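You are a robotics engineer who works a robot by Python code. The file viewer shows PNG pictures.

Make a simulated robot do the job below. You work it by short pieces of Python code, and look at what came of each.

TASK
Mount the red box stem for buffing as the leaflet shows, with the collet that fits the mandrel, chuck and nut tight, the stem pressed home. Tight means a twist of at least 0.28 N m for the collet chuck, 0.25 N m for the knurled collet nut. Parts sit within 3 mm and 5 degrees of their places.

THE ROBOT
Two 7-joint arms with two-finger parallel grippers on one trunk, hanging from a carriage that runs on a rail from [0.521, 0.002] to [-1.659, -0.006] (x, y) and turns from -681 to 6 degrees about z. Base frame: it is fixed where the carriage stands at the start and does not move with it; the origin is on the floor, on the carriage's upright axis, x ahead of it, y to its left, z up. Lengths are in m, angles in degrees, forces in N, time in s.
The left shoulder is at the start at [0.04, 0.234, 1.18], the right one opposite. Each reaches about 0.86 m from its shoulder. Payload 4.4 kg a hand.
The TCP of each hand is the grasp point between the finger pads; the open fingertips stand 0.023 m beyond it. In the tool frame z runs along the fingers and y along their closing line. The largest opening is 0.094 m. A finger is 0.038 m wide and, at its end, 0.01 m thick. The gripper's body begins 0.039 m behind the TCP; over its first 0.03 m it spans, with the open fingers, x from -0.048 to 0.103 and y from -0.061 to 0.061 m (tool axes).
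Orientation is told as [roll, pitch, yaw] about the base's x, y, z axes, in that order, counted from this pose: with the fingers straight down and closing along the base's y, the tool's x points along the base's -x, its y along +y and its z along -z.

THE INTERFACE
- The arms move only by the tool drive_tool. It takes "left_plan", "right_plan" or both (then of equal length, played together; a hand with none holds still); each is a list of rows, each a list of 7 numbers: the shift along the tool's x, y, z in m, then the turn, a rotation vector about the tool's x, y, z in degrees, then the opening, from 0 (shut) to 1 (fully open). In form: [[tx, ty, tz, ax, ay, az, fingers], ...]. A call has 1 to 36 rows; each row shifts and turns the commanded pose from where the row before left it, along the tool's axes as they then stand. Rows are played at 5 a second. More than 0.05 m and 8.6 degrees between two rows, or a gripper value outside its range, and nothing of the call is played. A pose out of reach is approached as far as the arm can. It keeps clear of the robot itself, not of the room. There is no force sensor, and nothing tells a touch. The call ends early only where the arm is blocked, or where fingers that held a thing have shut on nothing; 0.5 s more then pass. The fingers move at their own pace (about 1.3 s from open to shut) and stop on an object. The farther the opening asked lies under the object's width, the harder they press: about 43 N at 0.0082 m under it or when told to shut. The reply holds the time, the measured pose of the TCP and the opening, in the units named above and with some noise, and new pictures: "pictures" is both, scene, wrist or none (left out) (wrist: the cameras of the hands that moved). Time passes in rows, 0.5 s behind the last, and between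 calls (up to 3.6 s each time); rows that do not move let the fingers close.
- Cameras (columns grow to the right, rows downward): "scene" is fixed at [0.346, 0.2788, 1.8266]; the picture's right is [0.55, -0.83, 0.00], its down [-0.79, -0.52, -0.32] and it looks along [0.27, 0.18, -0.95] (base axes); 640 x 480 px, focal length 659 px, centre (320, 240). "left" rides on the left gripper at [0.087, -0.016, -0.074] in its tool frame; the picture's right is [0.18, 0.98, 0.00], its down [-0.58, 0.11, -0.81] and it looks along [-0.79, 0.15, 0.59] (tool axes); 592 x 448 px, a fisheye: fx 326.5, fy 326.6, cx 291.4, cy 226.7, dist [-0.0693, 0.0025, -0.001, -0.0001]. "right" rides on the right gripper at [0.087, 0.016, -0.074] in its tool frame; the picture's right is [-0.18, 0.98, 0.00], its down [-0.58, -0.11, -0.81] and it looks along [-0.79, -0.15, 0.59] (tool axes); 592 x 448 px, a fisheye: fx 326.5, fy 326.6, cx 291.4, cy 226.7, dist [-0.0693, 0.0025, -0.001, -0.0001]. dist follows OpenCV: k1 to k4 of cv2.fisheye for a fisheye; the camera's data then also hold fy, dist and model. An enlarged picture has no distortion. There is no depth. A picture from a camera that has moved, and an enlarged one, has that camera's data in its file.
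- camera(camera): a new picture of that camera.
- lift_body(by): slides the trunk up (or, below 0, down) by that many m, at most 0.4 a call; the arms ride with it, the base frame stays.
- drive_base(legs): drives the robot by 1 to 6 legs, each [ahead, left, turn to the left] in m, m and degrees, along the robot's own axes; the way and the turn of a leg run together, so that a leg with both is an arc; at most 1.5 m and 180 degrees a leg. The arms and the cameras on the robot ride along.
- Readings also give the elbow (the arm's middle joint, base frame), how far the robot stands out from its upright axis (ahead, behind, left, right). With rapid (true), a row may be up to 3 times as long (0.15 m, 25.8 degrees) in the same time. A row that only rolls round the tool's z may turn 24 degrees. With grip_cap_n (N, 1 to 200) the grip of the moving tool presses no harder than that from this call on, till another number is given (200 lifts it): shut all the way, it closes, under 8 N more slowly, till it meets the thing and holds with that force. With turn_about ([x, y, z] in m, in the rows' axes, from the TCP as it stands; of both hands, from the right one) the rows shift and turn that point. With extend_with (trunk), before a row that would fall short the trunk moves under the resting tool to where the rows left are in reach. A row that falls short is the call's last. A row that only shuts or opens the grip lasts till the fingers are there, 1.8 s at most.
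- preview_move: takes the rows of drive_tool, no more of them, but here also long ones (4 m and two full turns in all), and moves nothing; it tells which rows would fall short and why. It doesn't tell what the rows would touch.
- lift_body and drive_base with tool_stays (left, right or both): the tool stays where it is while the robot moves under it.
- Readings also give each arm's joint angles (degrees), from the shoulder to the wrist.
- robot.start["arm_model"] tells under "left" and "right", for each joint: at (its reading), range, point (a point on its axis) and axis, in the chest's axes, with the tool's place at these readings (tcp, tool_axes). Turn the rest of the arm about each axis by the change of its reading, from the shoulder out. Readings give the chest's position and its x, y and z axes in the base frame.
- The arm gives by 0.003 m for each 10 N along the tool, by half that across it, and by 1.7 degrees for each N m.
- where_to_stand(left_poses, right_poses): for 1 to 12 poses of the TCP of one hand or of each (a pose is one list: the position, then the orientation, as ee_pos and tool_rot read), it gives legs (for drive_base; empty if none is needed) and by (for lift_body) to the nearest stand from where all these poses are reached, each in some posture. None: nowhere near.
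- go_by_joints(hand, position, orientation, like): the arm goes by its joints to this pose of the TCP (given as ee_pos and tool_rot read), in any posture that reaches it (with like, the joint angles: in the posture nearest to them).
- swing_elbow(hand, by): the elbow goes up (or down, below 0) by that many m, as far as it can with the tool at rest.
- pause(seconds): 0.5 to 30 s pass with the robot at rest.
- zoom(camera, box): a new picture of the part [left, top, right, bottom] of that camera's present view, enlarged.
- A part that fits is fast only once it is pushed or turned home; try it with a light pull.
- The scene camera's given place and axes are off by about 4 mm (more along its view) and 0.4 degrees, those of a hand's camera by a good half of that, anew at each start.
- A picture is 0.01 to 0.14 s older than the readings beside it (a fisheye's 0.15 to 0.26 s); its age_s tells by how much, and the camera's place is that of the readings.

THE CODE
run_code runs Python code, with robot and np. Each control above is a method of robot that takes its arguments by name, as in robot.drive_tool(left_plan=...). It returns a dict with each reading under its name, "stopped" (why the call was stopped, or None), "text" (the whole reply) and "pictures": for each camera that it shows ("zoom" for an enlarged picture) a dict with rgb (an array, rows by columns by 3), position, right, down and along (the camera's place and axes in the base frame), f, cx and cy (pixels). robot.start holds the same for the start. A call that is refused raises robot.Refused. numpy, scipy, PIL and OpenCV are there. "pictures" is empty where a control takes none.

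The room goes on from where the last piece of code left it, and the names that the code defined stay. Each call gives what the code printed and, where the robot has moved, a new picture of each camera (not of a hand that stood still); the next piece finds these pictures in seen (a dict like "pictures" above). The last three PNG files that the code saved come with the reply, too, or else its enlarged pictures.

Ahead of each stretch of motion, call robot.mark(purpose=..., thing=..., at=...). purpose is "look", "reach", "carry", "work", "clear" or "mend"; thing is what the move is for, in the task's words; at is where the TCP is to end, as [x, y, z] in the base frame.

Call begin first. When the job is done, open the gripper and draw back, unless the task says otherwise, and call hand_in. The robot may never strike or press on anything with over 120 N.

Request:
begin()

```text
The code runs in /workdir/runs/start0.
time_s: 0.0
left_ee_pos: [0.3415, 0.5271, 1.1467]
left_tool_rot: [-0.1, 0.1, 0.0]
left_grip_width: 0.0939
left_joint angles: [30.0, 104.0, -18.5, 113.2, 106.0, -96.2, 18.3]
left_elbow: [0.027, 0.5984, 1.2648]
right_ee_pos: [0.5147, 0.0561, 1.1628]
right_tool_rot: [0.0, -0.1, 0.0]
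right_grip_width: 0.0939
right_joint angles: [95.9, 5.3, -74.0, 80.6, -86.7, 107.2, -103.3]
right_elbow: [0.4139, -0.2386, 1.2287]
trunk travel left (down, up): [-0.557, 0.213]
robot x, y, heading: [-0.0002, -0.0041, -0.1]
stands out: [0.563, 0.094, 0.673, 0.311]
chest position: [0.0003, 0.0, 1.1806]
chest axes: [[1.0, 0.0, 0.0], [0.0, 1.0, 0.0], [0.0, 0.0, 1.0]]
at 0 s; pictures: scene, right, left
```

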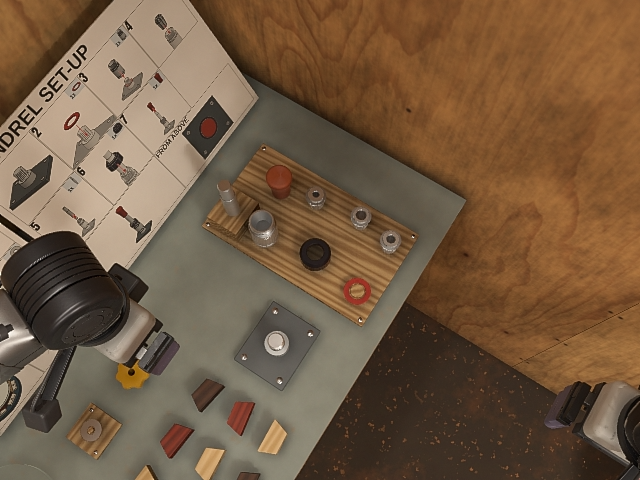

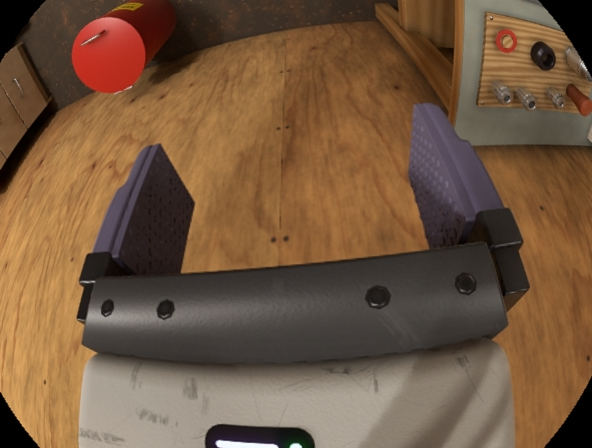

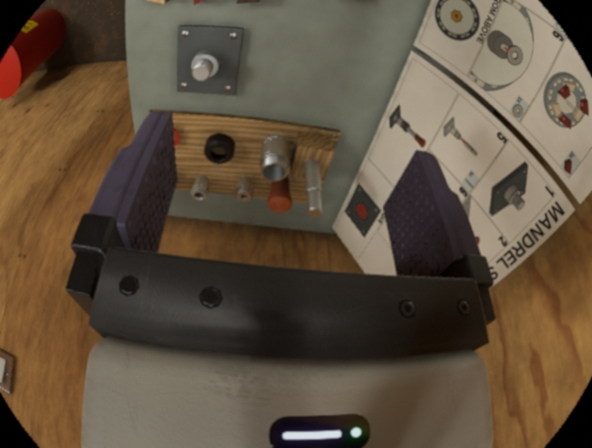

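```python
from PIL import Image
import cv2
print(robot.start.keys())
print(robot.start['arm_model'])
def Z(cam,box,name=None):
    r=robot.zoom(camera=cam,box=box)
    p=r['pictures']['zoom']
    if name: Image.fromarray(p['rgb']).save(name)
    return p
p=Z('scene',[0,0,270,280],'a.png')
print({k:v for k,v in p.items() if k!='rgb'}, p['rgb'].shape)
p=Z('scene',[190,130,430,330],'b.png')
p=Z('scene',[220,290,340,400],'c.png')
```

```text
dict_keys(['stopped', 'text', 'time_s', 'left_ee_pos', 'left_tool_rot', 'left_grip_width', 'left_joint angles', 'left_elbow', 'right_ee_pos', 'right_tool_rot', 'right_grip_width', 'right_joint angles', 'right_elbow', 'trunk travel left (down, up)', 'robot x, y, heading', 'stands out', 'chest position', 'chest axes', 'pictures', 'arm_model'])
{'left': {'at': [29.98, 104.0, -18.5, 113.17, 106.03, -96.19, 18.26], 'range': [[-66.0, 170.0], [-23.0, 147.0], [-147.0, 147.0], [2.0, 144.0], [-164.0, 164.0], [-115.0, 115.0], [-172.0, 172.0]], 'point': [[0.04, 0.1614, 0.0], [0.04, 0.2344, 0.0], [0.0264, 0.3434, 0.0236], [0.0252, 0.6001, 0.085], [0.1321, 0.5965, 0.1048], [0.3411, 0.5277, 0.1288], [0.3411, 0.5276, 0.0738]], 'axis': [[0.0, -1.0, 0.0], [0.8662, 0.0, 0.4997], [0.1209, -0.9703, -0.2096], [0.185, 0.2295, -0.9556], [-0.9442, 0.3112, -0.1081], [-0.3131, -0.9497, 0.0002], [-0.0002, 0.0003, 1.0]], 'slides': [False, False, False, False, False, False, False], 'tcp': [0.3411, 0.5276, -0.0332], 'tool_axes': [[-1.0, -0.0003, -0.0002], [-0.0003, 1.0, -0.0003], [0.0002, -0.0003, -1.0]]}, 'right': {'at': [95.93, 5.31, -73.99, 80.63, -86.67, 107.24, -103.33], 'range': [[-66.0, 170.0], [-23.0, 147.0], [-147.0, 147.0], [2.0, 144.0], [-164.0, 164.0], [-115.0, 115.0], [-172.0, 172.0]], 'point': [[0.04, -0.1614, 0.0], [0.04, -0.2343, 0.0], [0.1513, -0.2447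, 0.0116], [0.4128, -0.2391, 0.0474], [0.466, -0.15, 0.08], [0.5148, 0.0557, 0.1456], [0.5148, 0.0557, 0.0906]], 'axis': [[0.0, -1.0, 0.0], [0.1033, 0.0, -0.9947], [0.9904, -0.0926, 0.1028], [-0.1247, -0.2746, 0.9534], [0.2205, 0.9292, 0.2965], [-0.973, 0.2308, 0.0002], [-0.0001, 0.0001, -1.0]], 'slides': [False, False, False, False, False, False, False], 'tcp': [0.5148, 0.0557, -0.0164], 'tool_axes': [[-1.0, 0.0003, 0.0001], [0.0003, 1.0, 0.0001], [-0.0001, 0.0001, -1.0]]}}
{'position': array([0.346 , 0.2788, 1.8266]), 'right': array([ 0.5504, -0.8349,  0.    ]), 'down': array([-0.7908, -0.5213, -0.3206]), 'along': array([ 0.2677,  0.1765, -0.9472]), 'f': 1130.4, 'cx': 548.6, 'cy': 411.4, 'age_s': 0.05} (480, 640, 3)
at 0 s; pictures: a.png, b.png, c.png
```

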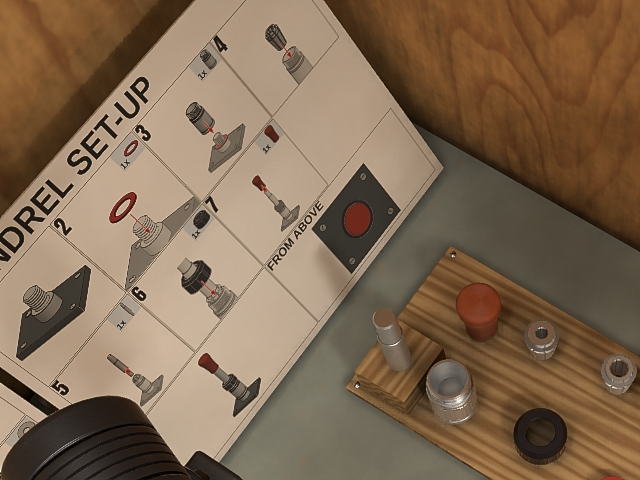

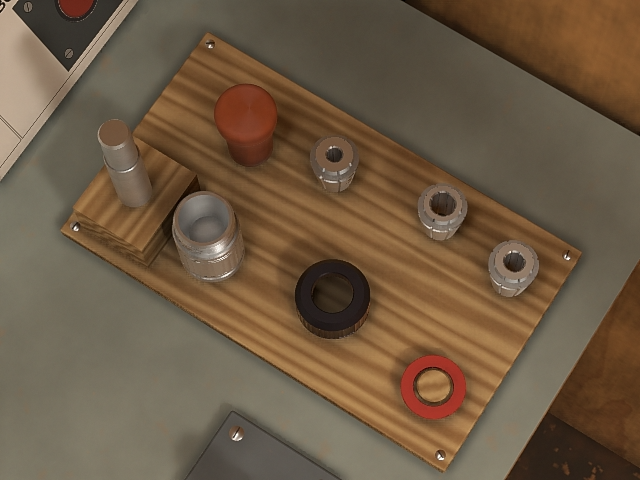

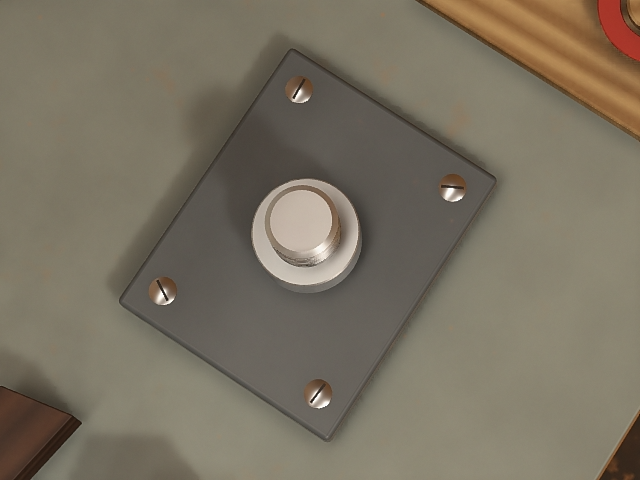

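```python
def ZR(cam,box,name,ang):
    p=Z(cam,box)
    Image.fromarray(p['rgb']).rotate(ang,expand=True,resample=Image.BICUBIC).save(name)
    return p
ZR('scene',[0,110,120,220],'a.png',-48)
ZR('scene',[60,0,200,120],'b.png',-48)
ZR('scene',[30,140,160,260],'c.png',-48)
```

```text
at 0 s; pictures: a.png, b.png, c.png
```

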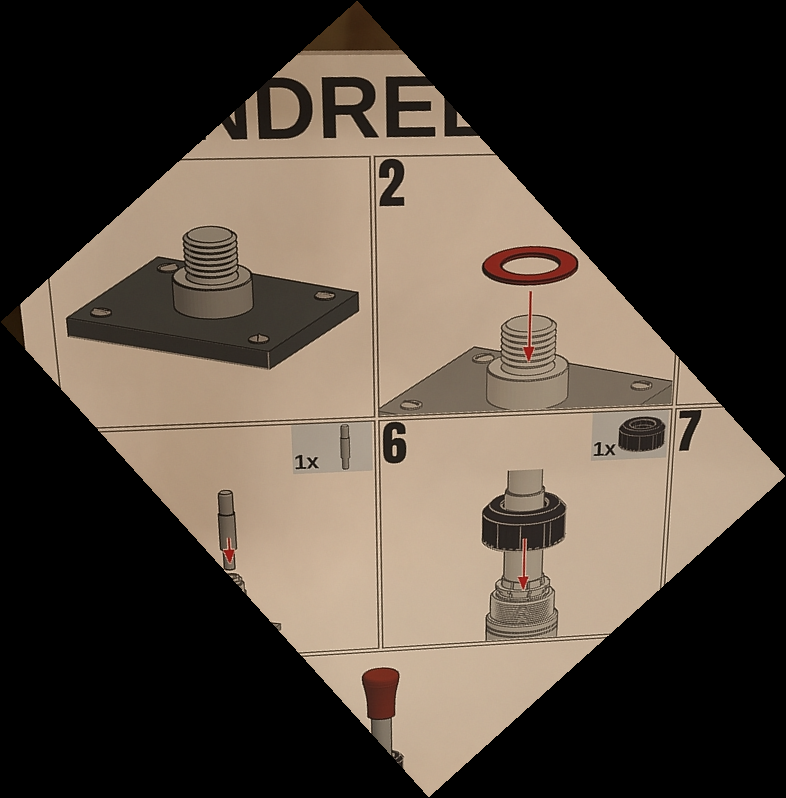

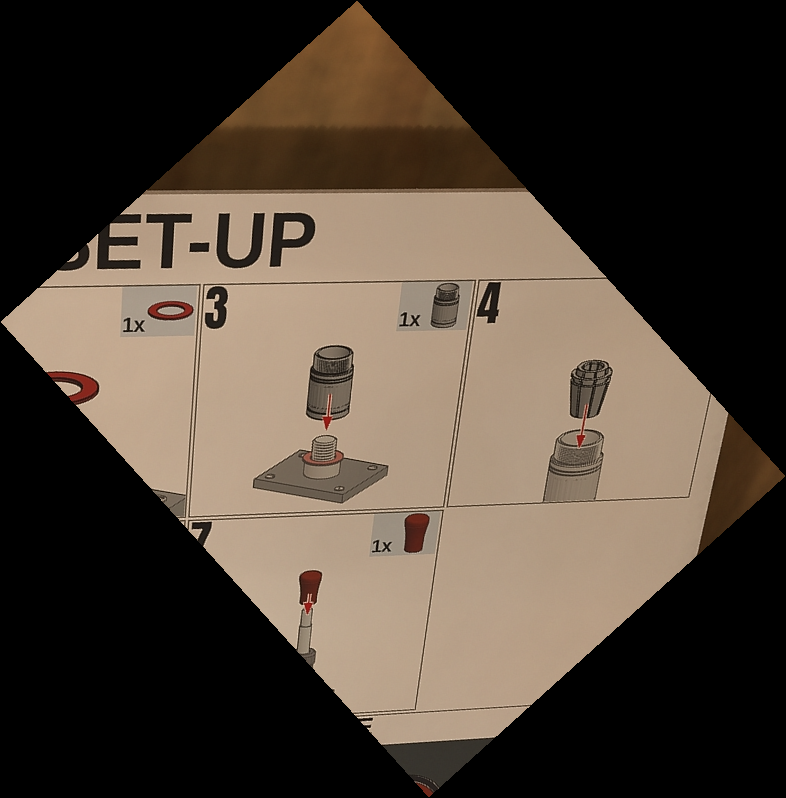

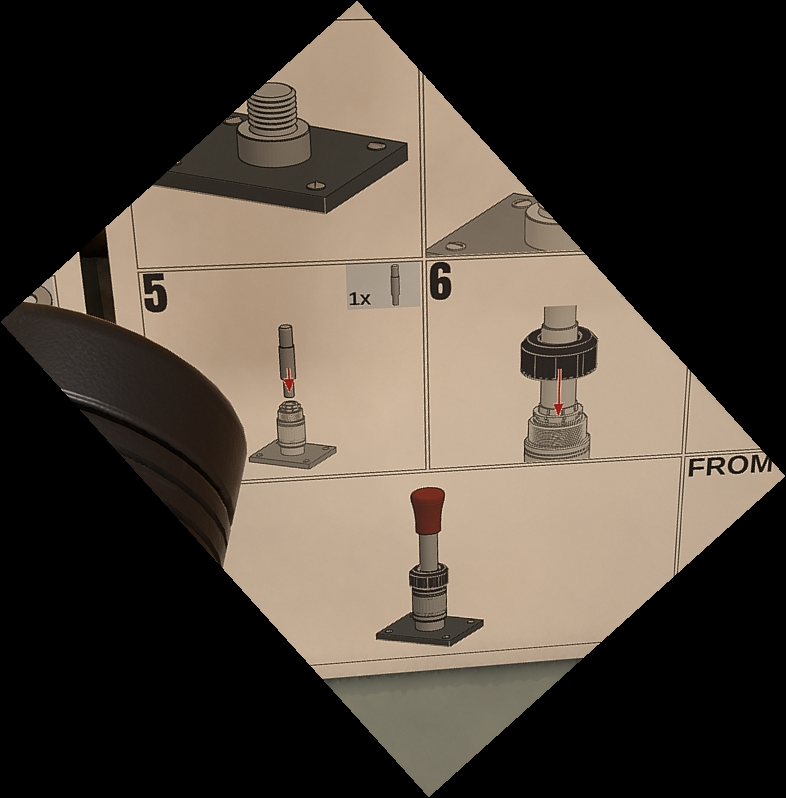

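```python
ZR('scene',[90,110,170,190],'a.png',-48)
ZR('scene',[130,60,240,170],'b.png',-48)
ZR('scene',[130,0,210,70],'c.png',-48)
```

```text
at 0 s; pictures: a.png, b.png, c.png
```

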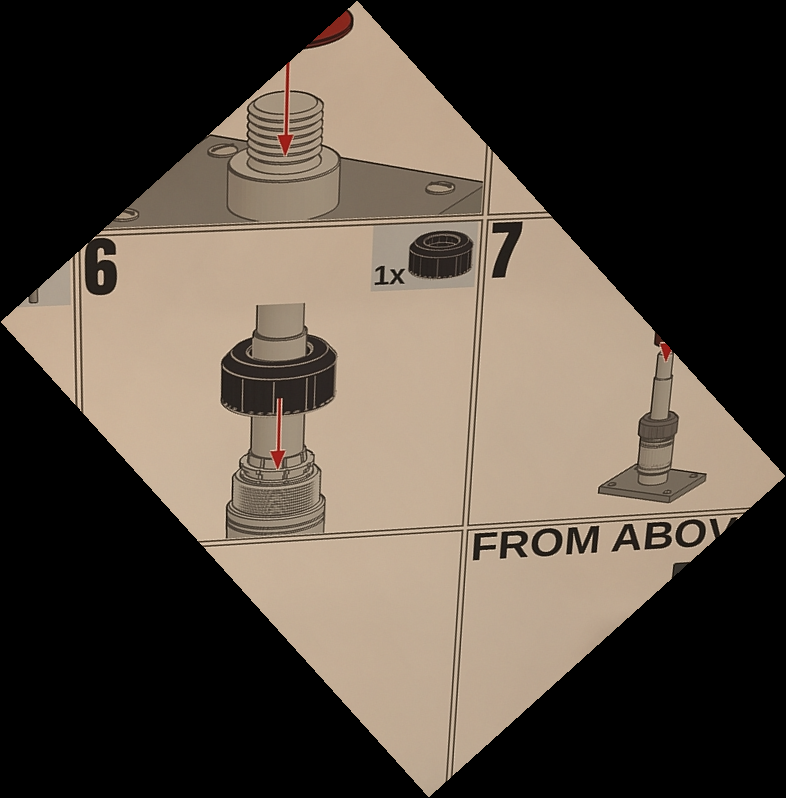

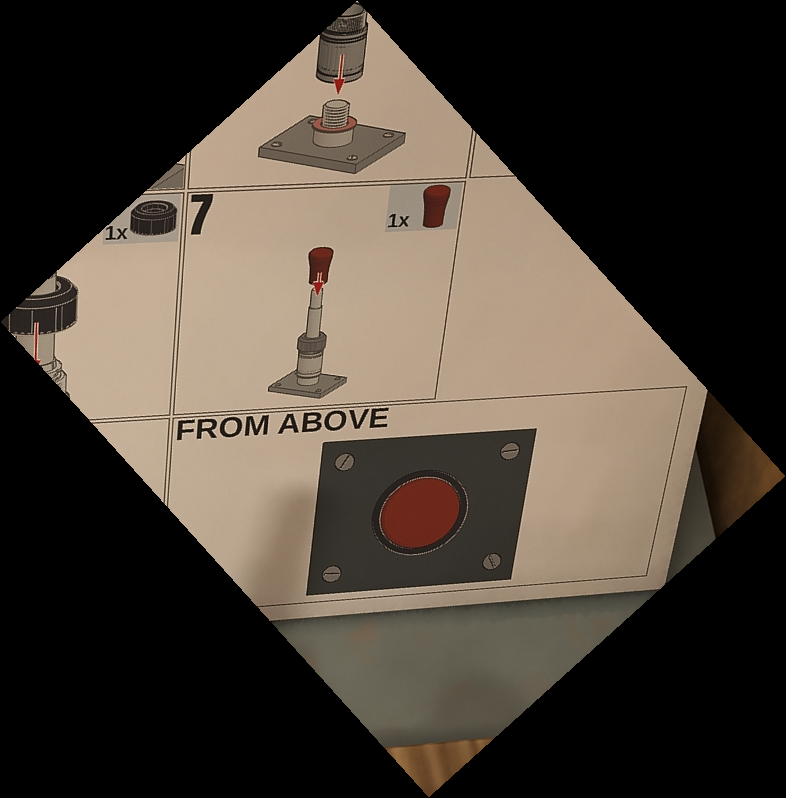

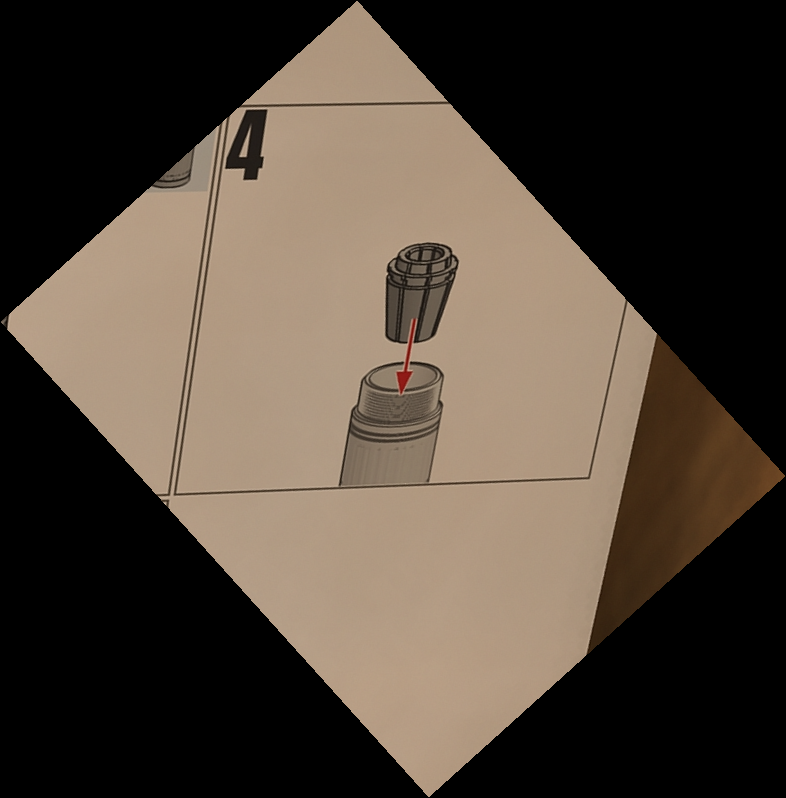

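```python
S={}
S['mand']=Z('scene',[195,170,295,255],'a.png')
S['col']=Z('scene',[300,180,410,262],'b.png')
S['nutw']=Z('scene',[290,230,390,325],'c.png')
S['sp']=Z('scene',[220,295,340,395])
S['board']=Z('scene',[190,130,430,330])
S['stem']=Z('scene',[245,140,345,215])
```

```text
at 0 s; pictures: a.png, b.png, c.png
```

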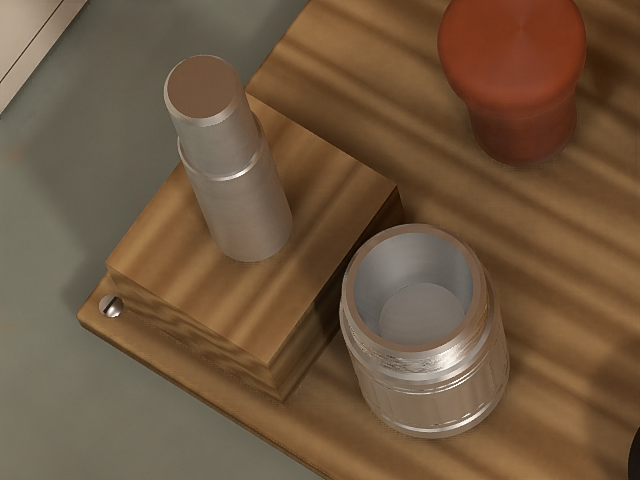

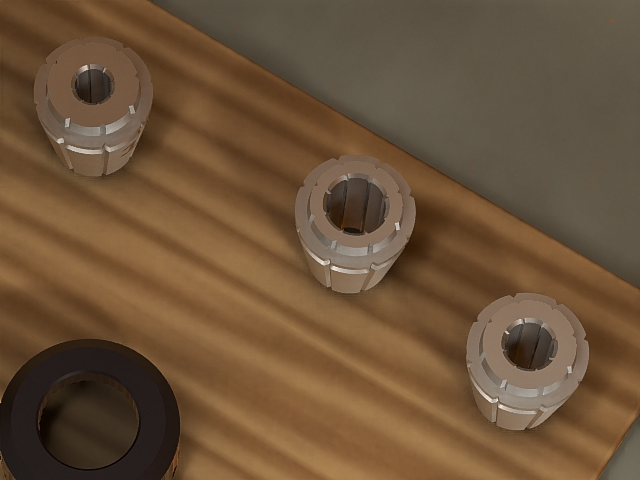

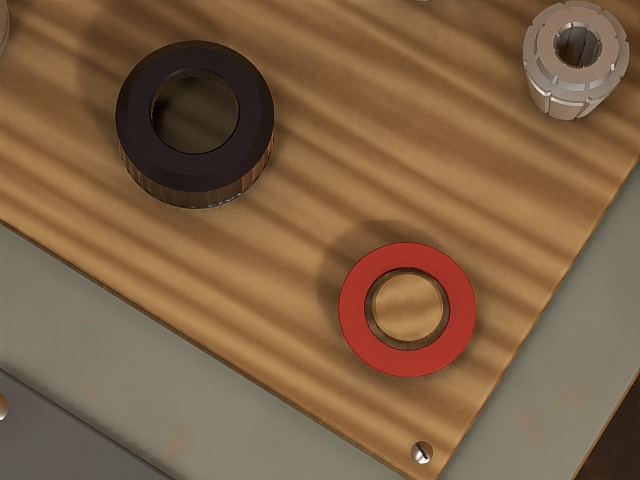

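```python
S['Lb']=Z('left',[160,95,350,235],'a.png')
S['Ls']=Z('left',[160,15,260,105],'b.png')
S['Rb']=Z('right',[465,5,592,125],'c.png')
for k in S: print(k,{a:b for a,b in S[k].items() if a!='rgb'},S[k]['rgb'].shape)
```

```text
mand {'position': array([0.346 , 0.2788, 1.8266]), 'right': array([ 0.5504, -0.8349,  0.    ]), 'down': array([-0.7908, -0.5213, -0.3206]), 'along': array([ 0.2677,  0.1765, -0.9472]), 'f': 3723.6, 'cx': 743.5, 'cy': 395.3, 'age_s': 0.05} (480, 640, 3)
col {'position': array([0.346 , 0.2788, 1.8266]), 'right': array([ 0.5504, -0.8349,  0.    ]), 'down': array([-0.7908, -0.5213, -0.3206]), 'along': array([ 0.2677,  0.1765, -0.9472]), 'f': 3836.5, 'cx': 116.4, 'cy': 350.5, 'age_s': 0.05} (480, 640, 3)
nutw {'position': array([0.346 , 0.2788, 1.8266]), 'right': array([ 0.5504, -0.8349,  0.    ]), 'down': array([-0.7908, -0.5213, -0.3206]), 'along': array([ 0.2677,  0.1765, -0.9472]), 'f': 3331.7, 'cx': 218.9, 'cy': 50.5, 'age_s': 0.05} (480, 640, 3)
sp {'position': array([0.346 , 0.2788, 1.8266]), 'right': array([ 0.5504, -0.8349,  0.    ]), 'down': array([-0.7908, -0.5213, -0.3206]), 'along': array([ 0.2677,  0.1765, -0.9472]), 'f': 3165.1, 'cx': 512.0, 'cy': -264.0, 'age_s': 0.05} (480, 640, 3)
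board {'position': array([0.346 , 0.2788, 1.8266]), 'right': array([ 0.5504, -0.8349,  0.    ]), 'down': array([-0.7908, -0.5213, -0.3206]), 'along': array([ 0.2677,  0.1765, -0.9472]), 'f': 1582.5, 'cx': 344.0, 'cy': 264.0, 'age_s': 0.05} (480, 640, 3)
stem {'position': array([0.346 , 0.2788, 1.8266]), 'right': array([ 0.5504, -0.8349,  0.    ]), 'down': array([-0.7908, -0.5213, -0.3206]), 'along': array([ 0.2677,  0.1765, -0.9472]), 'f': 4220.1, 'cx': 480.0, 'cy': 640.0, 'age_s': 0.05} (480, 640, 3)
Lb {'position': array([0.2543, 0.5102, 1.2228]), 'right': array([-1.842e-01,  9.828e-01,  3.000e-04]), 'down': array([0.5818, 0.1087, 0.806 ]), 'along': array([ 0.7922,  0.1486, -0.5919]), 'f': 895.3, 'cx': 417.0, 'cy': 492.6, 'age_s': 0.192} (592, 592, 3)
Ls {'position': array([0.2543, 0.5102, 1.2228]), 'right': array([-1.842e-01,  9.828e-01,  3.000e-04]), 'down': array([0.5818, 0.1087, 0.806 ]), 'along': array([ 0.7922,  0.1486, -0.5919]), 'f': 1250.0, 'cx': 697.6, 'cy': 1087.7, 'age_s': 0.192} (592, 592, 3)
Rb {'position': array([0.4278, 0.0727, 1.238 ]), 'right': array([0.1857, 0.9827, 0.0011]), 'down': array([ 0.5807, -0.1106,  0.8066]), 'along': array([ 0.7927, -0.1491, -0.5911]), 'f': 333.9, 'cx': -124.1, 'cy': 715.8, 'age_s': 0.172} (592, 592, 3)
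at 0 s; pictures: a.png, b.png, c.png
```

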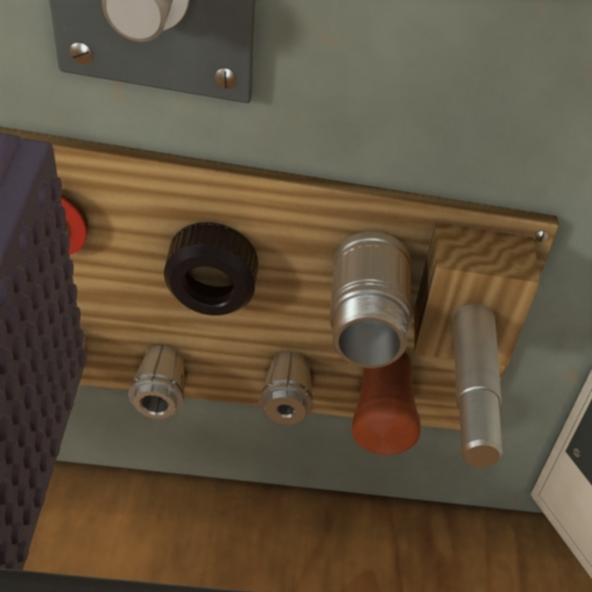

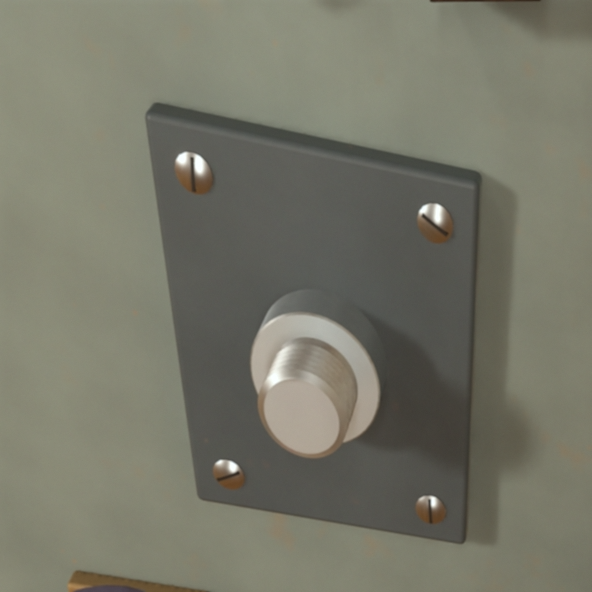

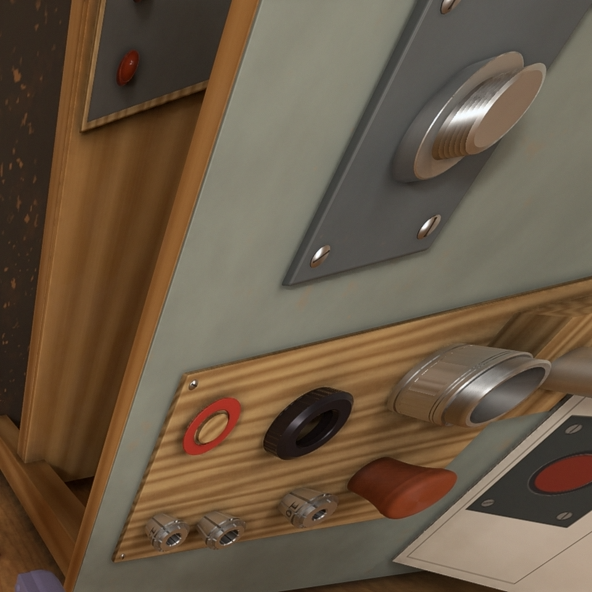

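```python
def ray(p,u,v):
    d=p['along']+p['right']*(u-p['cx'])/p['f']+p['down']*(v-p['cy'])/p['f']
    return np.array(p['position'],float),d/np.linalg.norm(d)
def tri(*obs):
    A=np.zeros((3,3));b=np.zeros(3);rs=[]
    for p,u,v in obs:
        o,d=ray(p,u,v);M=np.eye(3)-np.outer(d,d);A+=M;b+=M@o;rs.append((o,d))
    x=np.linalg.solve(A,b)
    return x.round(4),[round(float(np.linalg.norm(np.cross(x-o,d))),4) for o,d in rs]
def onz(p,u,v,z):
    o,d=ray(p,u,v);return o+d*(z-o[2])/d[2]
def proj(p,X):
    d=np.asarray(X)-p['position'];a=d@p['along']
    return np.stack([p['cx']+p['f']*(d@p['right'])/a,p['cy']+p['f']*(d@p['down'])/a],-1)
Image.fromarray(S['sp']['rgb']).save('a.png')
Image.fromarray(S['stem']['rgb']).save('b.png')
S['Rc']=Z('right',[488,75,572,118],'c.png')
print('mand top',tri((S['mand'],203,88),(S['Lb'],483,455)))
print('chuck top',tri((S['mand'],413,288),(S['Lb'],371,341),(S['Rb'],507,391)))
print('nut top',tri((S['nutw'],195,111),(S['Lb'],210,284),(S['Rb'],315,428)))
print('collet s',tri((S['col'],93,84),(S['Lb'],286,409),(S['Rb'],319,514)))
print('collet l',tri((S['col'],356,204),(S['Lb'],154,404),(S['Rb'],229,535)))
print('collet m',tri((S['col'],530,343),(S['Rb'],173,537)))
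print('washer',tri((S['nutw'],407,309),(S['Rb'],213,426)))
print('screw',tri((S['nutw'],422,453),(S['Rb'],194,385)))
print('screw2',tri((S['mand'],111,306),(S['Lb'],541,235)))
```

```text
mand top (array([0.5882, 0.6055, 0.9455]), [0.0006, 0.0006])
chuck top (array([0.5847, 0.5475, 0.8798]), [0.0051, 0.0006, 0.0056])
nut top (array([0.6   , 0.459 , 0.8374]), [0.0048, 0.0002, 0.0047])
collet s (array([0.6773, 0.508 , 0.8542]), [0.0041, 0.0008, 0.004])
collet l (array([0.6863, 0.4286, 0.8542]), [0.005, 0.0012, 0.0055])
collet m (array([0.6804, 0.3712, 0.848 ]), [0.0054, 0.0054])
washer (array([0.5846, 0.371 , 0.8279]), [0.0052, 0.0052])
screw (array([0.5516, 0.3433, 0.8187]), [0.0046, 0.0046])
screw2 (array([0.5552, 0.6373, 0.809 ]), [0.0002, 0.0002])
at 0 s; pictures: a.png, b.png, c.png
```

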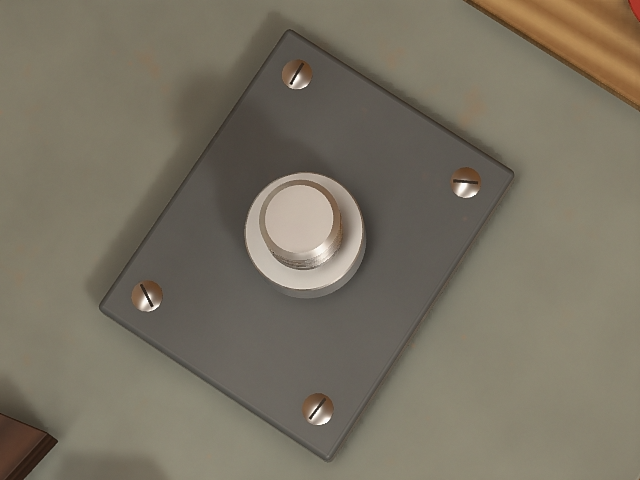

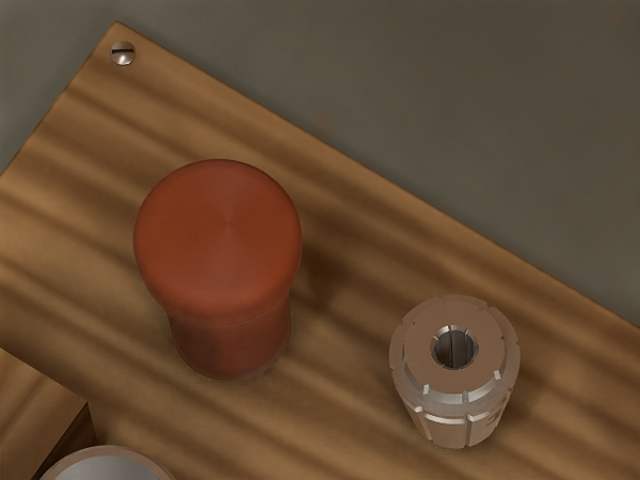

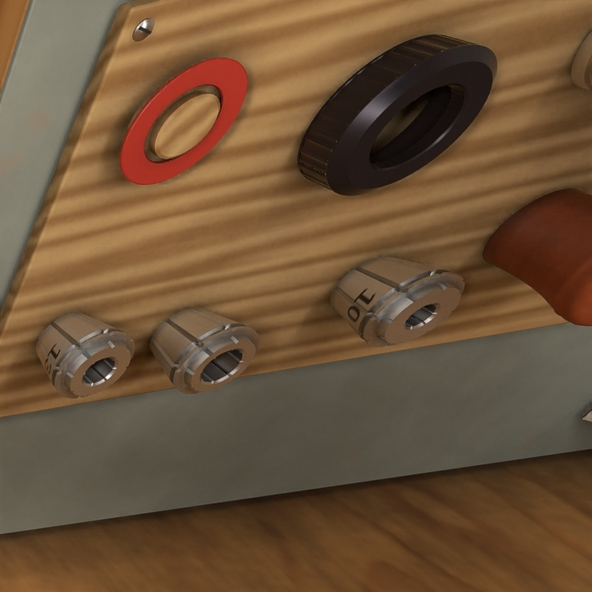

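```python
S['l5']=Z('scene',[50,170,110,240],'a.png')
S['L5']=Z('left',[435,105,495,205],'b.png')
S['hand']=Z('scene',[0,220,220,450],'c.png')
print('spindle top',tri((S['sp'],300,218),(S['Ls'],301,415)),tri((S['sp'],300,218),(S['Ls'],301,415),(S['Rb'],507,109)))
for a,b in [((297,74),(431,510)),((466,182),(229,475)),((318,409),(194,173)),((147,296),(435,223))]:
    print(tri((S['sp'],*a),(S['Ls'],*b)))
```

```text
spindle top (array([0.4542, 0.429 , 0.8431]), [0.0012, 0.0012]) (array([0.4487, 0.4294, 0.8535]), [0.0052, 0.0012, 0.0044])
(array([0.4972, 0.4627, 0.8071]), [0.0006, 0.0006])
(array([0.4974, 0.3962, 0.8078]), [0.0012, 0.0012])
(array([0.4111, 0.3955, 0.8052]), [0.0014, 0.0014])
(array([0.411 , 0.4622, 0.8038]), [0.0007, 0.0007])
at 0 s; pictures: a.png, b.png, c.png
```

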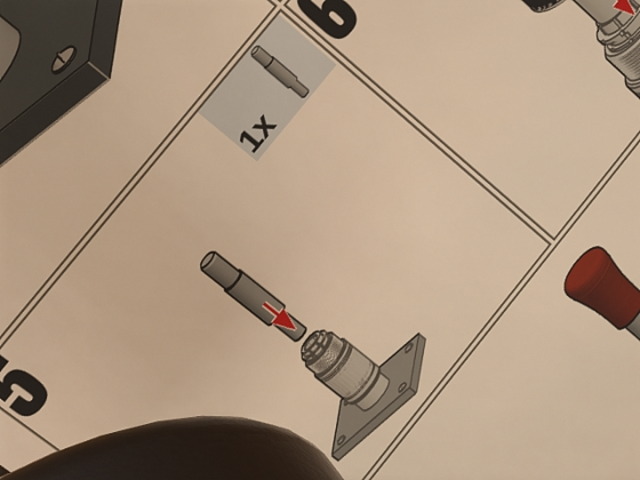

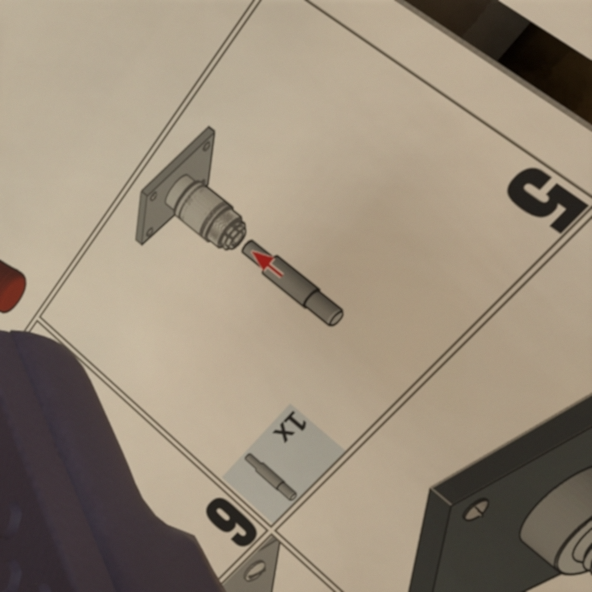

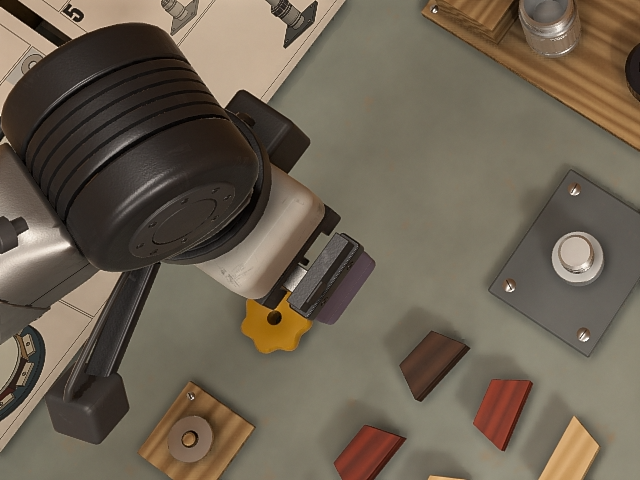

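```python
def crop(p,c,ang,w,h,sc):
    im=p['rgb'] if isinstance(p,dict) else p
    a=np.radians(ang);R=np.array([[np.cos(a),-np.sin(a)],[np.sin(a),np.cos(a)]])/sc
    t=np.array(c)-R@np.array([w/2,h/2])
    return cv2.warpAffine(im,np.c_[R,t],(w,h),flags=cv2.INTER_CUBIC|cv2.WARP_INVERSE_MAP)
# leaflet plane
P1=tri((S['l5'],284,8),(S['L5'],272,530));P2=tri((S['l5'],555,241),(S['L5'],35,322));P3=tri((S['l5'],338,460),(S['L5'],211,127))
P4=tri((S['l5'],108,78),(S['L5'],430,489))
print(P1,P2,P3,P4)
S['L5z']=Z('left',[437,112,487,162])
S['L5i']=Z('left',[445,160,495,210])
Image.fromarray(np.hstack([S['L5z']['rgb'],S['L5i']['rgb']])).save('a.png')
Image.fromarray(np.hstack([crop(S['l5'],(255,297),-50,400,900,6),crop(S['l5'],(280,72),-48,400,900,10)])).save('b.png')
S['rh']=Z('scene',[520,370,640,480],'c.png')
```

```text
(array([0.4822, 0.7895, 0.9672]), [0.0015, 0.0015]) (array([0.4842, 0.7468, 0.8917]), [0.0011, 0.0011]) (array([0.417 , 0.7512, 0.8981]), [0.0018, 0.0018]) (array([0.4481, 0.7988, 0.9838]), [0.0009, 0.0009])
at 0 s; pictures: a.png, b.png, c.png
```

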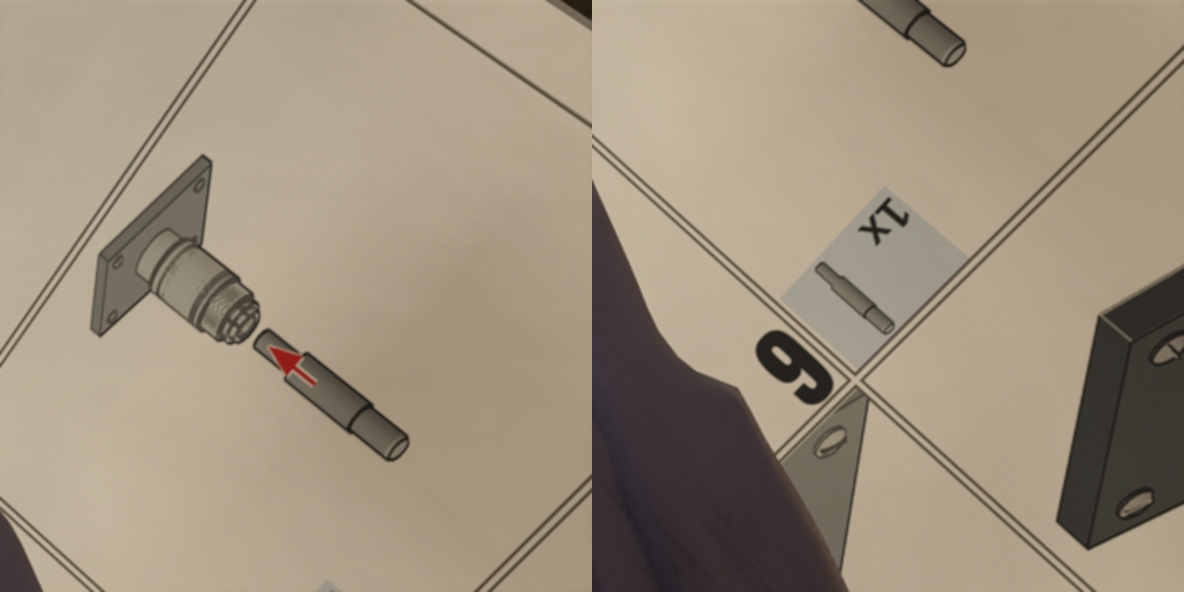

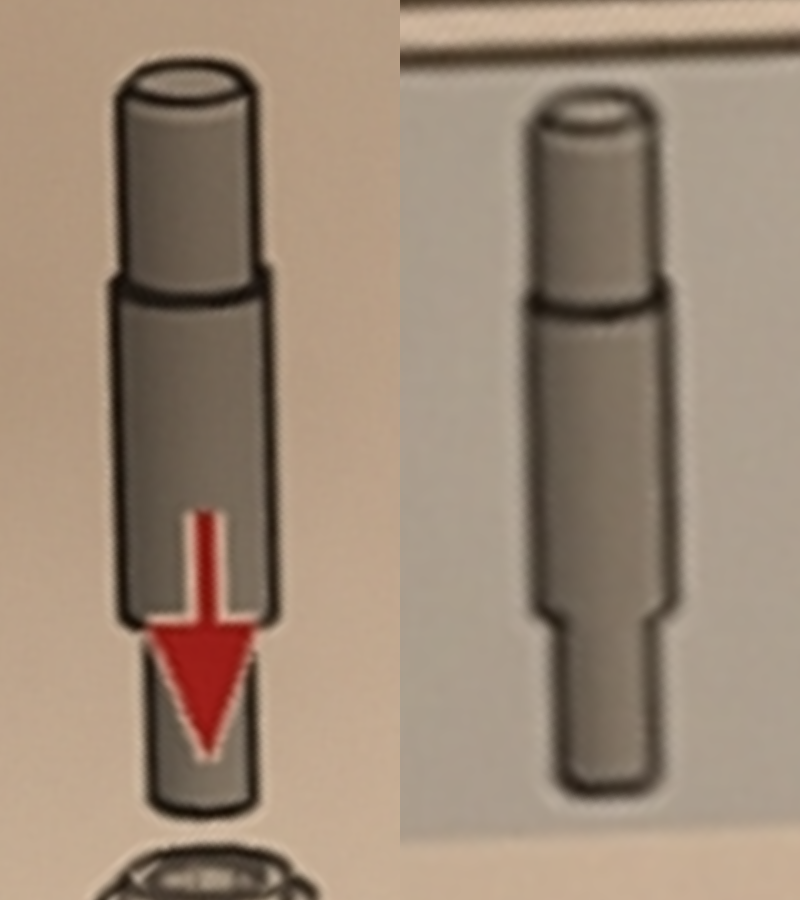

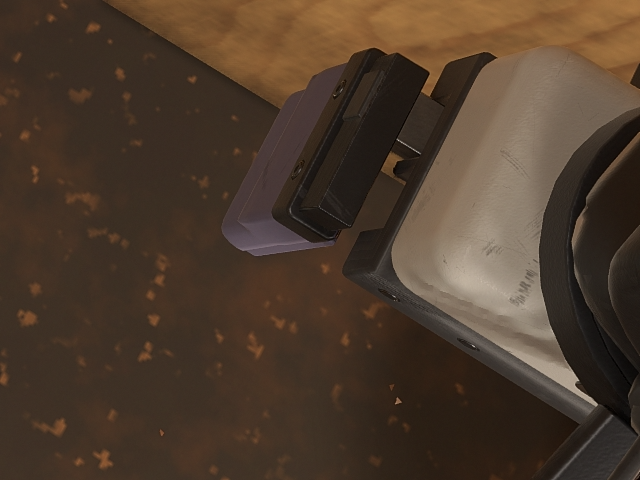

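```python
from scipy.spatial.transform import Rotation as Ro
from scipy.optimize import least_squares
def wid(p,px,X): return px*((np.array(X)-p['position'])@p['along'])/p['f']
print('tenon',wid(S['mand'],79,[.588,.6055,.9455]),'body',wid(S['mand'],86,[.588,.6055,.91]))
print('chuck top',wid(S['mand'],146,[.588,.547,.88]),'chuck body',wid(S['mand'],160,[.588,.547,.85]))
print('collets',[wid(S['col'],a,[.686,.43,.85]) for a in (37,48,60,120)])
print('nut',wid(S['nutw'],159,[.6,.459,.83]),wid(S['nutw'],88,[.6,.459,.83]),'washer',wid(S['nutw'],137,[.585,.371,.82]),wid(S['nutw'],85,[.585,.371,.82]))
print('spindle',wid(S['sp'],82,[.45,.43,.845]),wid(S['sp'],121,[.45,.43,.825]),'stem',wid(S['stem'],167,[.67,.57,.87]),wid(S['stem'],120,[.67,.57,.82]))
R0=np.diag([-1.,1,-1])
def Rof(rpy): return Ro.from_euler('xyz',rpy,degrees=True).as_matrix()@R0
def rpyof(R): return Ro.from_matrix(R@R0.T).as_euler('xyz',degrees=True)
AM=robot.start['arm_model']['left']
AX=np.array(AM['axis']);AX/=np.linalg.norm(AX,axis=1)[:,None];PT=np.array(AM['point']);Q0=np.array(AM['at']);RG=np.array(AM['range'])
def fk(q,full=False):
    R=np.eye(3);t=np.zeros(3);pts=[];axs=[]
    for i in range(7):
        pts.append(R@PT[i]+t);axs.append(R@AX[i])
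        Ri=cv2.Rodrigues(AX[i]*np.radians(q[i]-Q0[i]))[0]
        t=t+R@(PT[i]-Ri@PT[i]);R=R@Ri
    p=R@np.array(AM['tcp'])+t;Rt=R@R0
    return (p,Rt,np.array(pts),np.array(axs)) if full else (p,Rt)
def ik(p,R,q,chest,it=40):
    q=np.array(q,float)
    for _ in range(it):
        pp,RR,pts,axs=fk(q,True)
        e=np.r_[np.array(p)-chest-pp,0.2*Ro.from_matrix(R@RR.T).as_rotvec()]
        if np.linalg.norm(e)<2e-4: return q,True
        J=np.r_[np.cross(axs,pp-pts).T,0.2*axs.T]
        m=np.minimum(q-RG[:,0],RG[:,1]-q);W=np.clip(m/25,0.05,1)
        dq=W*(J.T@np.linalg.solve((J*W)@J.T+1e-5*np.eye(6),e))
        q=np.clip(q+np.clip(np.degrees(dq),-15,15),RG[:,0]+2,RG[:,1]-2)
    return q,False
def Rtilt(yaw,tilt): return Rof([0,tilt,yaw])   # tilt>0: camera side goes up
print(Rtilt(0,50).round(2))
print('table corner',onz(robot.start['pictures']['scene'],466,200,.80),onz(robot.start['pictures']['scene'],295,478,.80),'leaflet foot',onz(robot.start['pictures']['scene'],258,98,.80))
rng=np.random.default_rng(0)
for cx in (0.0,0.15,0.3,0.45):
  for cz in (1.18,1.3):
    ch=np.array([cx,0,cz]);s=''
    for yaw in range(0,360,15):
        ok=False
        for k in range(6):
            q,ok=ik([.452,.429,.92],Rtilt(yaw,50),Q0 if k==0 else rng.uniform(RG[:,0],RG[:,1]),ch)
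            if ok:break
        s+='#' if ok else '.'
    print(cx,cz,s,[ik(p,Rof([0,0,0]),Q0,ch,80)[1] for p in ([.686,.43,.86],[.67,.57,.87],[.588,.605,1.05],[.452,.429,1.1])])
```

```text
tenon 0.020304244744333445 body 0.022879969497260715
chuck top 0.03955206577505639 chuck body 0.04456574154044473
collets [np.float64(0.010056403451062167), np.float64(0.013046145017594163), np.float64(0.016307681271992704), np.float64(0.03261536254398541)]
nut 0.04981274381847106 0.02756931733349342 washer 0.04250610842512833 0.026372403037488376
spindle 0.025500782863100695 0.03835342248902089 stem 0.04132254236629464 0.03103954275965025
[[-0.64  0.   -0.77]
 [ 0.    1.    0.  ]
 [ 0.77  0.   -0.64]]
table corner [0.83015449 0.30454338 0.8       ] [0.3087244  0.29811551 0.8       ] leaflet foot [0.7975346  0.70814228 0.8       ]
0.0 1.18 ######################## [True, False, True, True]
0.0 1.3 ######################## [False, False, True, True]
0.15 1.18 ############......###### [True, True, True, True]
0.15 1.3 ######################## [True, True, True, True]
0.3 1.18 ###########...........## [True, True, True, False]
0.3 1.3 ##########.############# [True, True, True, False]
0.45 1.18 ..###########........... [True, True, True, False]
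0.45 1.3 ################.#...### [True, True, True, False]
at 0 s; pictures: none, as the robot has not moved
```

```python
def sweep(p,tilt,q,yaw,ch,step):
    out=[]
    while abs(len(out)*step)<400:
        q2,ok=ik(p,Rtilt(yaw+step,tilt),q,ch,15)
        if not ok or np.abs(q2-q).max()>25:break
        q=q2;yaw+=step;out.append((yaw,q))
    return out
for cx,cz in [(0.1,1.25),(0.15,1.25),(0.15,1.3),(0.2,1.3),(0.2,1.36)]:
    ch=np.array([cx,0,cz]);q=Q0
    p0=fk(Q0)[0]+ch
    for s in np.linspace(0,1,15): q,ok=ik(p0+(np.array([.452,.429,.92])-p0)*s,Rtilt(0,0),q,ch)
    print('stand',cx,cz,q.round(),ok,'dist collet',np.linalg.norm(np.array([.686,.43,1.02])-ch-[.04,.234,0]).round(3),'stem',np.linalg.norm(np.array([.68,.58,1.03])-ch-[.04,.234,0]).round(3))
    a=sweep([.452,.429,.92],0,q,0,ch,5);b=sweep([.452,.429,.92],0,q,0,ch,-5)
    print(' vertical',a[-1][0],b[-1][0])
    for y0,q0 in [a[17],b[17]]:
        q=q0
        for t in np.linspace(0,50,11): q,ok=ik([.452,.429,.92],Rtilt(y0,t),q,ch)
        aa=sweep([.452,.429,.92],50,q,y0,ch,5);bb=sweep([.452,.429,.92],50,q,y0,ch,-5)
        print(' tilted from',y0,ok,(aa[-1][0],aa[-1][1].round()) if aa else None,(bb[-1][0],bb[-1][1].round()) if bb else None)
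```

```text
stand 0.1 1.25 [ 17.  80. -41. 120.  69. -75.  38.] True dist collet 0.624 stem 0.678
 vertical 130 -205
 tilted from 90 True (165, array([  68.,   94., -116.,  127.,  162.,   22.,   94.])) (-310, array([  46.,   74.,  -72.,   91.,  -57.,   90., -122.]))
 tilted from -90 True (165, array([  68.,   94., -116.,  127.,  162.,   22.,   94.])) (-395, array([  74.,   61., -107.,  103.,  -96.,  111., -168.]))
stand 0.15 1.25 [ 18.  89. -50. 128.  68. -66.  43.] True dist collet 0.581 stem 0.639
 vertical 125 -210
 tilted from 90 True (195, array([  89.,   93., -145.,  138.,  162.,   58.,  110.])) (-310, array([  86.,   79., -124.,   99.,  -50.,   78., -129.]))
 tilted from -90 True (195, array([  89.,   93., -145.,  138.,  162.,   58.,  110.])) (-415, array([  95.,   57., -140.,  119., -103.,   98., -170.]))
stand 0.15 1.3 [ 16.  84. -54. 123.  62. -63.  43.] True dist collet 0.602 stem 0.658
 vertical 125 -210
 tilted from 90 True (110, array([ -0.,  90., -51., 107., 158., -32.,  60.])) (-215, array([  64.,   94., -123.,  118., -100.,  -10.,  -21.]))
 tilted from -90 True (110, array([ 21.,  90., -73., 107., 159., -32.,  60.])) (-215, array([  48.,   93., -107.,  118.,  -98.,  -12.,  -22.]))
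stand 0.2 1.3 [ 18.  90. -63. 129.  57. -56.  49.] True dist collet 0.562 stem 0.621
 vertical 120 -215
 tilted from 90 True (100, array([ 16.,  93., -72., 109., 157., -38.,  51.])) (-235, array([  23.,   96.,  -87.,  115., -162.,  -20.,   26.]))
 tilted from -90 True (105, array([ 26.,  94., -84., 110., 162., -34.,  50.])) (-235, array([  23.,   96.,  -87.,  115., -162.,  -20.,   26.]))
stand 0.2 1.36 [ 15.  83. -65. 121.  51. -53.  49.] True dist collet 0.594 stem 0.65
 vertical 120 -220
 tilted from 90 True (490, array([ 68.,  12., 139., 108., 120., 109., 170.])) (-240, array([  58.,   87., -126.,  105., -162.,  -25.,   21.]))
 tilted from -90 True (-85, array([  23.,   63.,  -77.,  119.,   22., -113.,  -20.])) (-235, array([  30.,   88.,  -98.,  107., -155.,  -22.,   16.]))
at 0 s; pictures: none, as the robot has not moved
```

```python
for cx,cz in [(0.1,1.18),(0.1,1.25)]:
    ch=np.array([cx,0,cz]);q=Q0
    p0=fk(Q0)[0]+ch
    for s in np.linspace(0,1,25): q,ok=ik(p0+(np.array([.6,.459,.84])-p0)*s,Rtilt(-90*s,50*s),q,ch)
    print('stand',cx,cz,'pick',q.round(),ok)
    p0=fk(q)[0]+ch
    for s in np.linspace(0,1,25): q,ok=ik(p0+(np.array([.452,.429,1.04])-p0)*s,Rtilt(-90+45*s,50),q,ch)
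    print(' above',q.round(),ok)
    for s in np.linspace(0,1,25): q,ok=ik(np.array([.452,.429,1.04-.13*s]),Rtilt(-45,50),q,ch)
    aa=sweep([.452,.429,.91],50,q,-45,ch,5);bb=sweep([.452,.429,.91],50,q,-45,ch,-5)
    for y,qq in (aa[::-1]+[(-45,q)]+bb):
        if y%30==0 and -300<=y<=60: print('  ',y,qq.round(),(fk(qq,True)[2][3]+ch).round(2))
for i in range(3):
    r=robot.camera(camera='left');print({k:v for k,v in r.items() if k not in('pictures',)},{k:v for k,v in r['pictures']['left'].items() if k!='rgb'})
print(robot.where_to_stand(left_poses=[[.68,.58,.87,0,0,0],[.69,.43,.86,0,0,0],[.452,.429,.91,0,50,-150],[.452,.429,1.08,0,0,0]])['text'])
```

```text
stand 0.1 1.18 pick [-64. 145.  17.  96.  72. -69. -20.] False
 above [-41. 139.  13. 118. 110. -92.  -2.] True
   60 [-54. 115.  10.  98. 155. -69.  45.] [0.29 0.57 1.25]
   30 [-60. 127.  11.  95. 148. -78.  28.] [0.36 0.53 1.27]
   0 [-62. 135.  13.  99. 133. -81.  15.] [0.39 0.49 1.28]
   -30 [-62. 140.  14. 107. 114. -81.   8.] [0.41 0.47 1.29]
   -60 [-62. 143.  14. 118.  92. -80.   3.] [0.42 0.46 1.3 ]
   -90 [-60. 144.  10. 129.  66. -79.  -1.] [0.42 0.45 1.3 ]
   -120 [-58. 144.   1. 138.  34. -78.  -5.] [0.41 0.46 1.31]
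   -150 [-56. 143. -14. 141.  -1. -74. -11.] [0.4  0.46 1.32]
   -180 [-53. 143. -27. 137. -38. -65. -13.] [0.39 0.47 1.33]
   -210 [-52. 143. -34. 128. -74. -59.  -7.] [0.38 0.47 1.34]
   -240 [ -54.  145.  -33.  116. -107.  -60.    1.] [0.39 0.47 1.33]
   -270 [ -56.  145.  -28.  105. -136.  -63.    5.] [0.4  0.46 1.32]
stand 0.1 1.25 pick [-64. 145.  16.  92.  70. -65. -14.] False
 above [-52. 140.  14. 116. 106. -86.   2.] True
{'stopped': None, 'text': 'taken', 'taken': ''} {'position': array([0.2543, 0.5102, 1.2228]), 'right': array([-1.842e-01,  9.828e-01,  3.000e-04]), 'down': array([0.5818, 0.1087, 0.806 ]), 'along': array([ 0.7922,  0.1486, -0.5919]), 'f': 326.5, 'cx': 291.4, 'cy': 226.7, 'fy': 326.6, 'dist': array([-0.0693,  0.0025, -0.001 , -0.0001]), 'model': 'fisheye', 'age_s': 0.192}
{'stopped': None, 'text': 'taken', 'taken': ''} {'position': array([0.2543, 0.5102, 1.2228]), 'right': array([-1.842e-01,  9.828e-01,  3.000e-04]), 'down': array([0.5818, 0.1087, 0.806 ]), 'along': array([ 0.7922,  0.1486, -0.5919]), 'f': 326.5, 'cx': 291.4, 'cy': 226.7, 'fy': 326.6, 'dist': array([-0.0693,  0.0025, -0.001 , -0.0001]), 'model': 'fisheye', 'age_s': 0.192}
{'stopped': None, 'text': 'taken', 'taken': ''} {'position': array([0.2543, 0.5102, 1.2228]), 'right': array([-1.842e-01,  9.828e-01,  3.000e-04]), 'down': array([0.5818, 0.1087, 0.806 ]), 'along': array([ 0.7922,  0.1486, -0.5919]), 'f': 326.5, 'cx': 291.4, 'cy': 226.7, 'fy': 326.6, 'dist': array([-0.0693,  0.0025, -0.001 , -0.0001]), 'model': 'fisheye', 'age_s': 0.192}
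legs: [[0.1514, 0.0006, 0.0], [0.0, 0.0, -15.0]]
by: 0.1
at 0 s; pictures: scene
```

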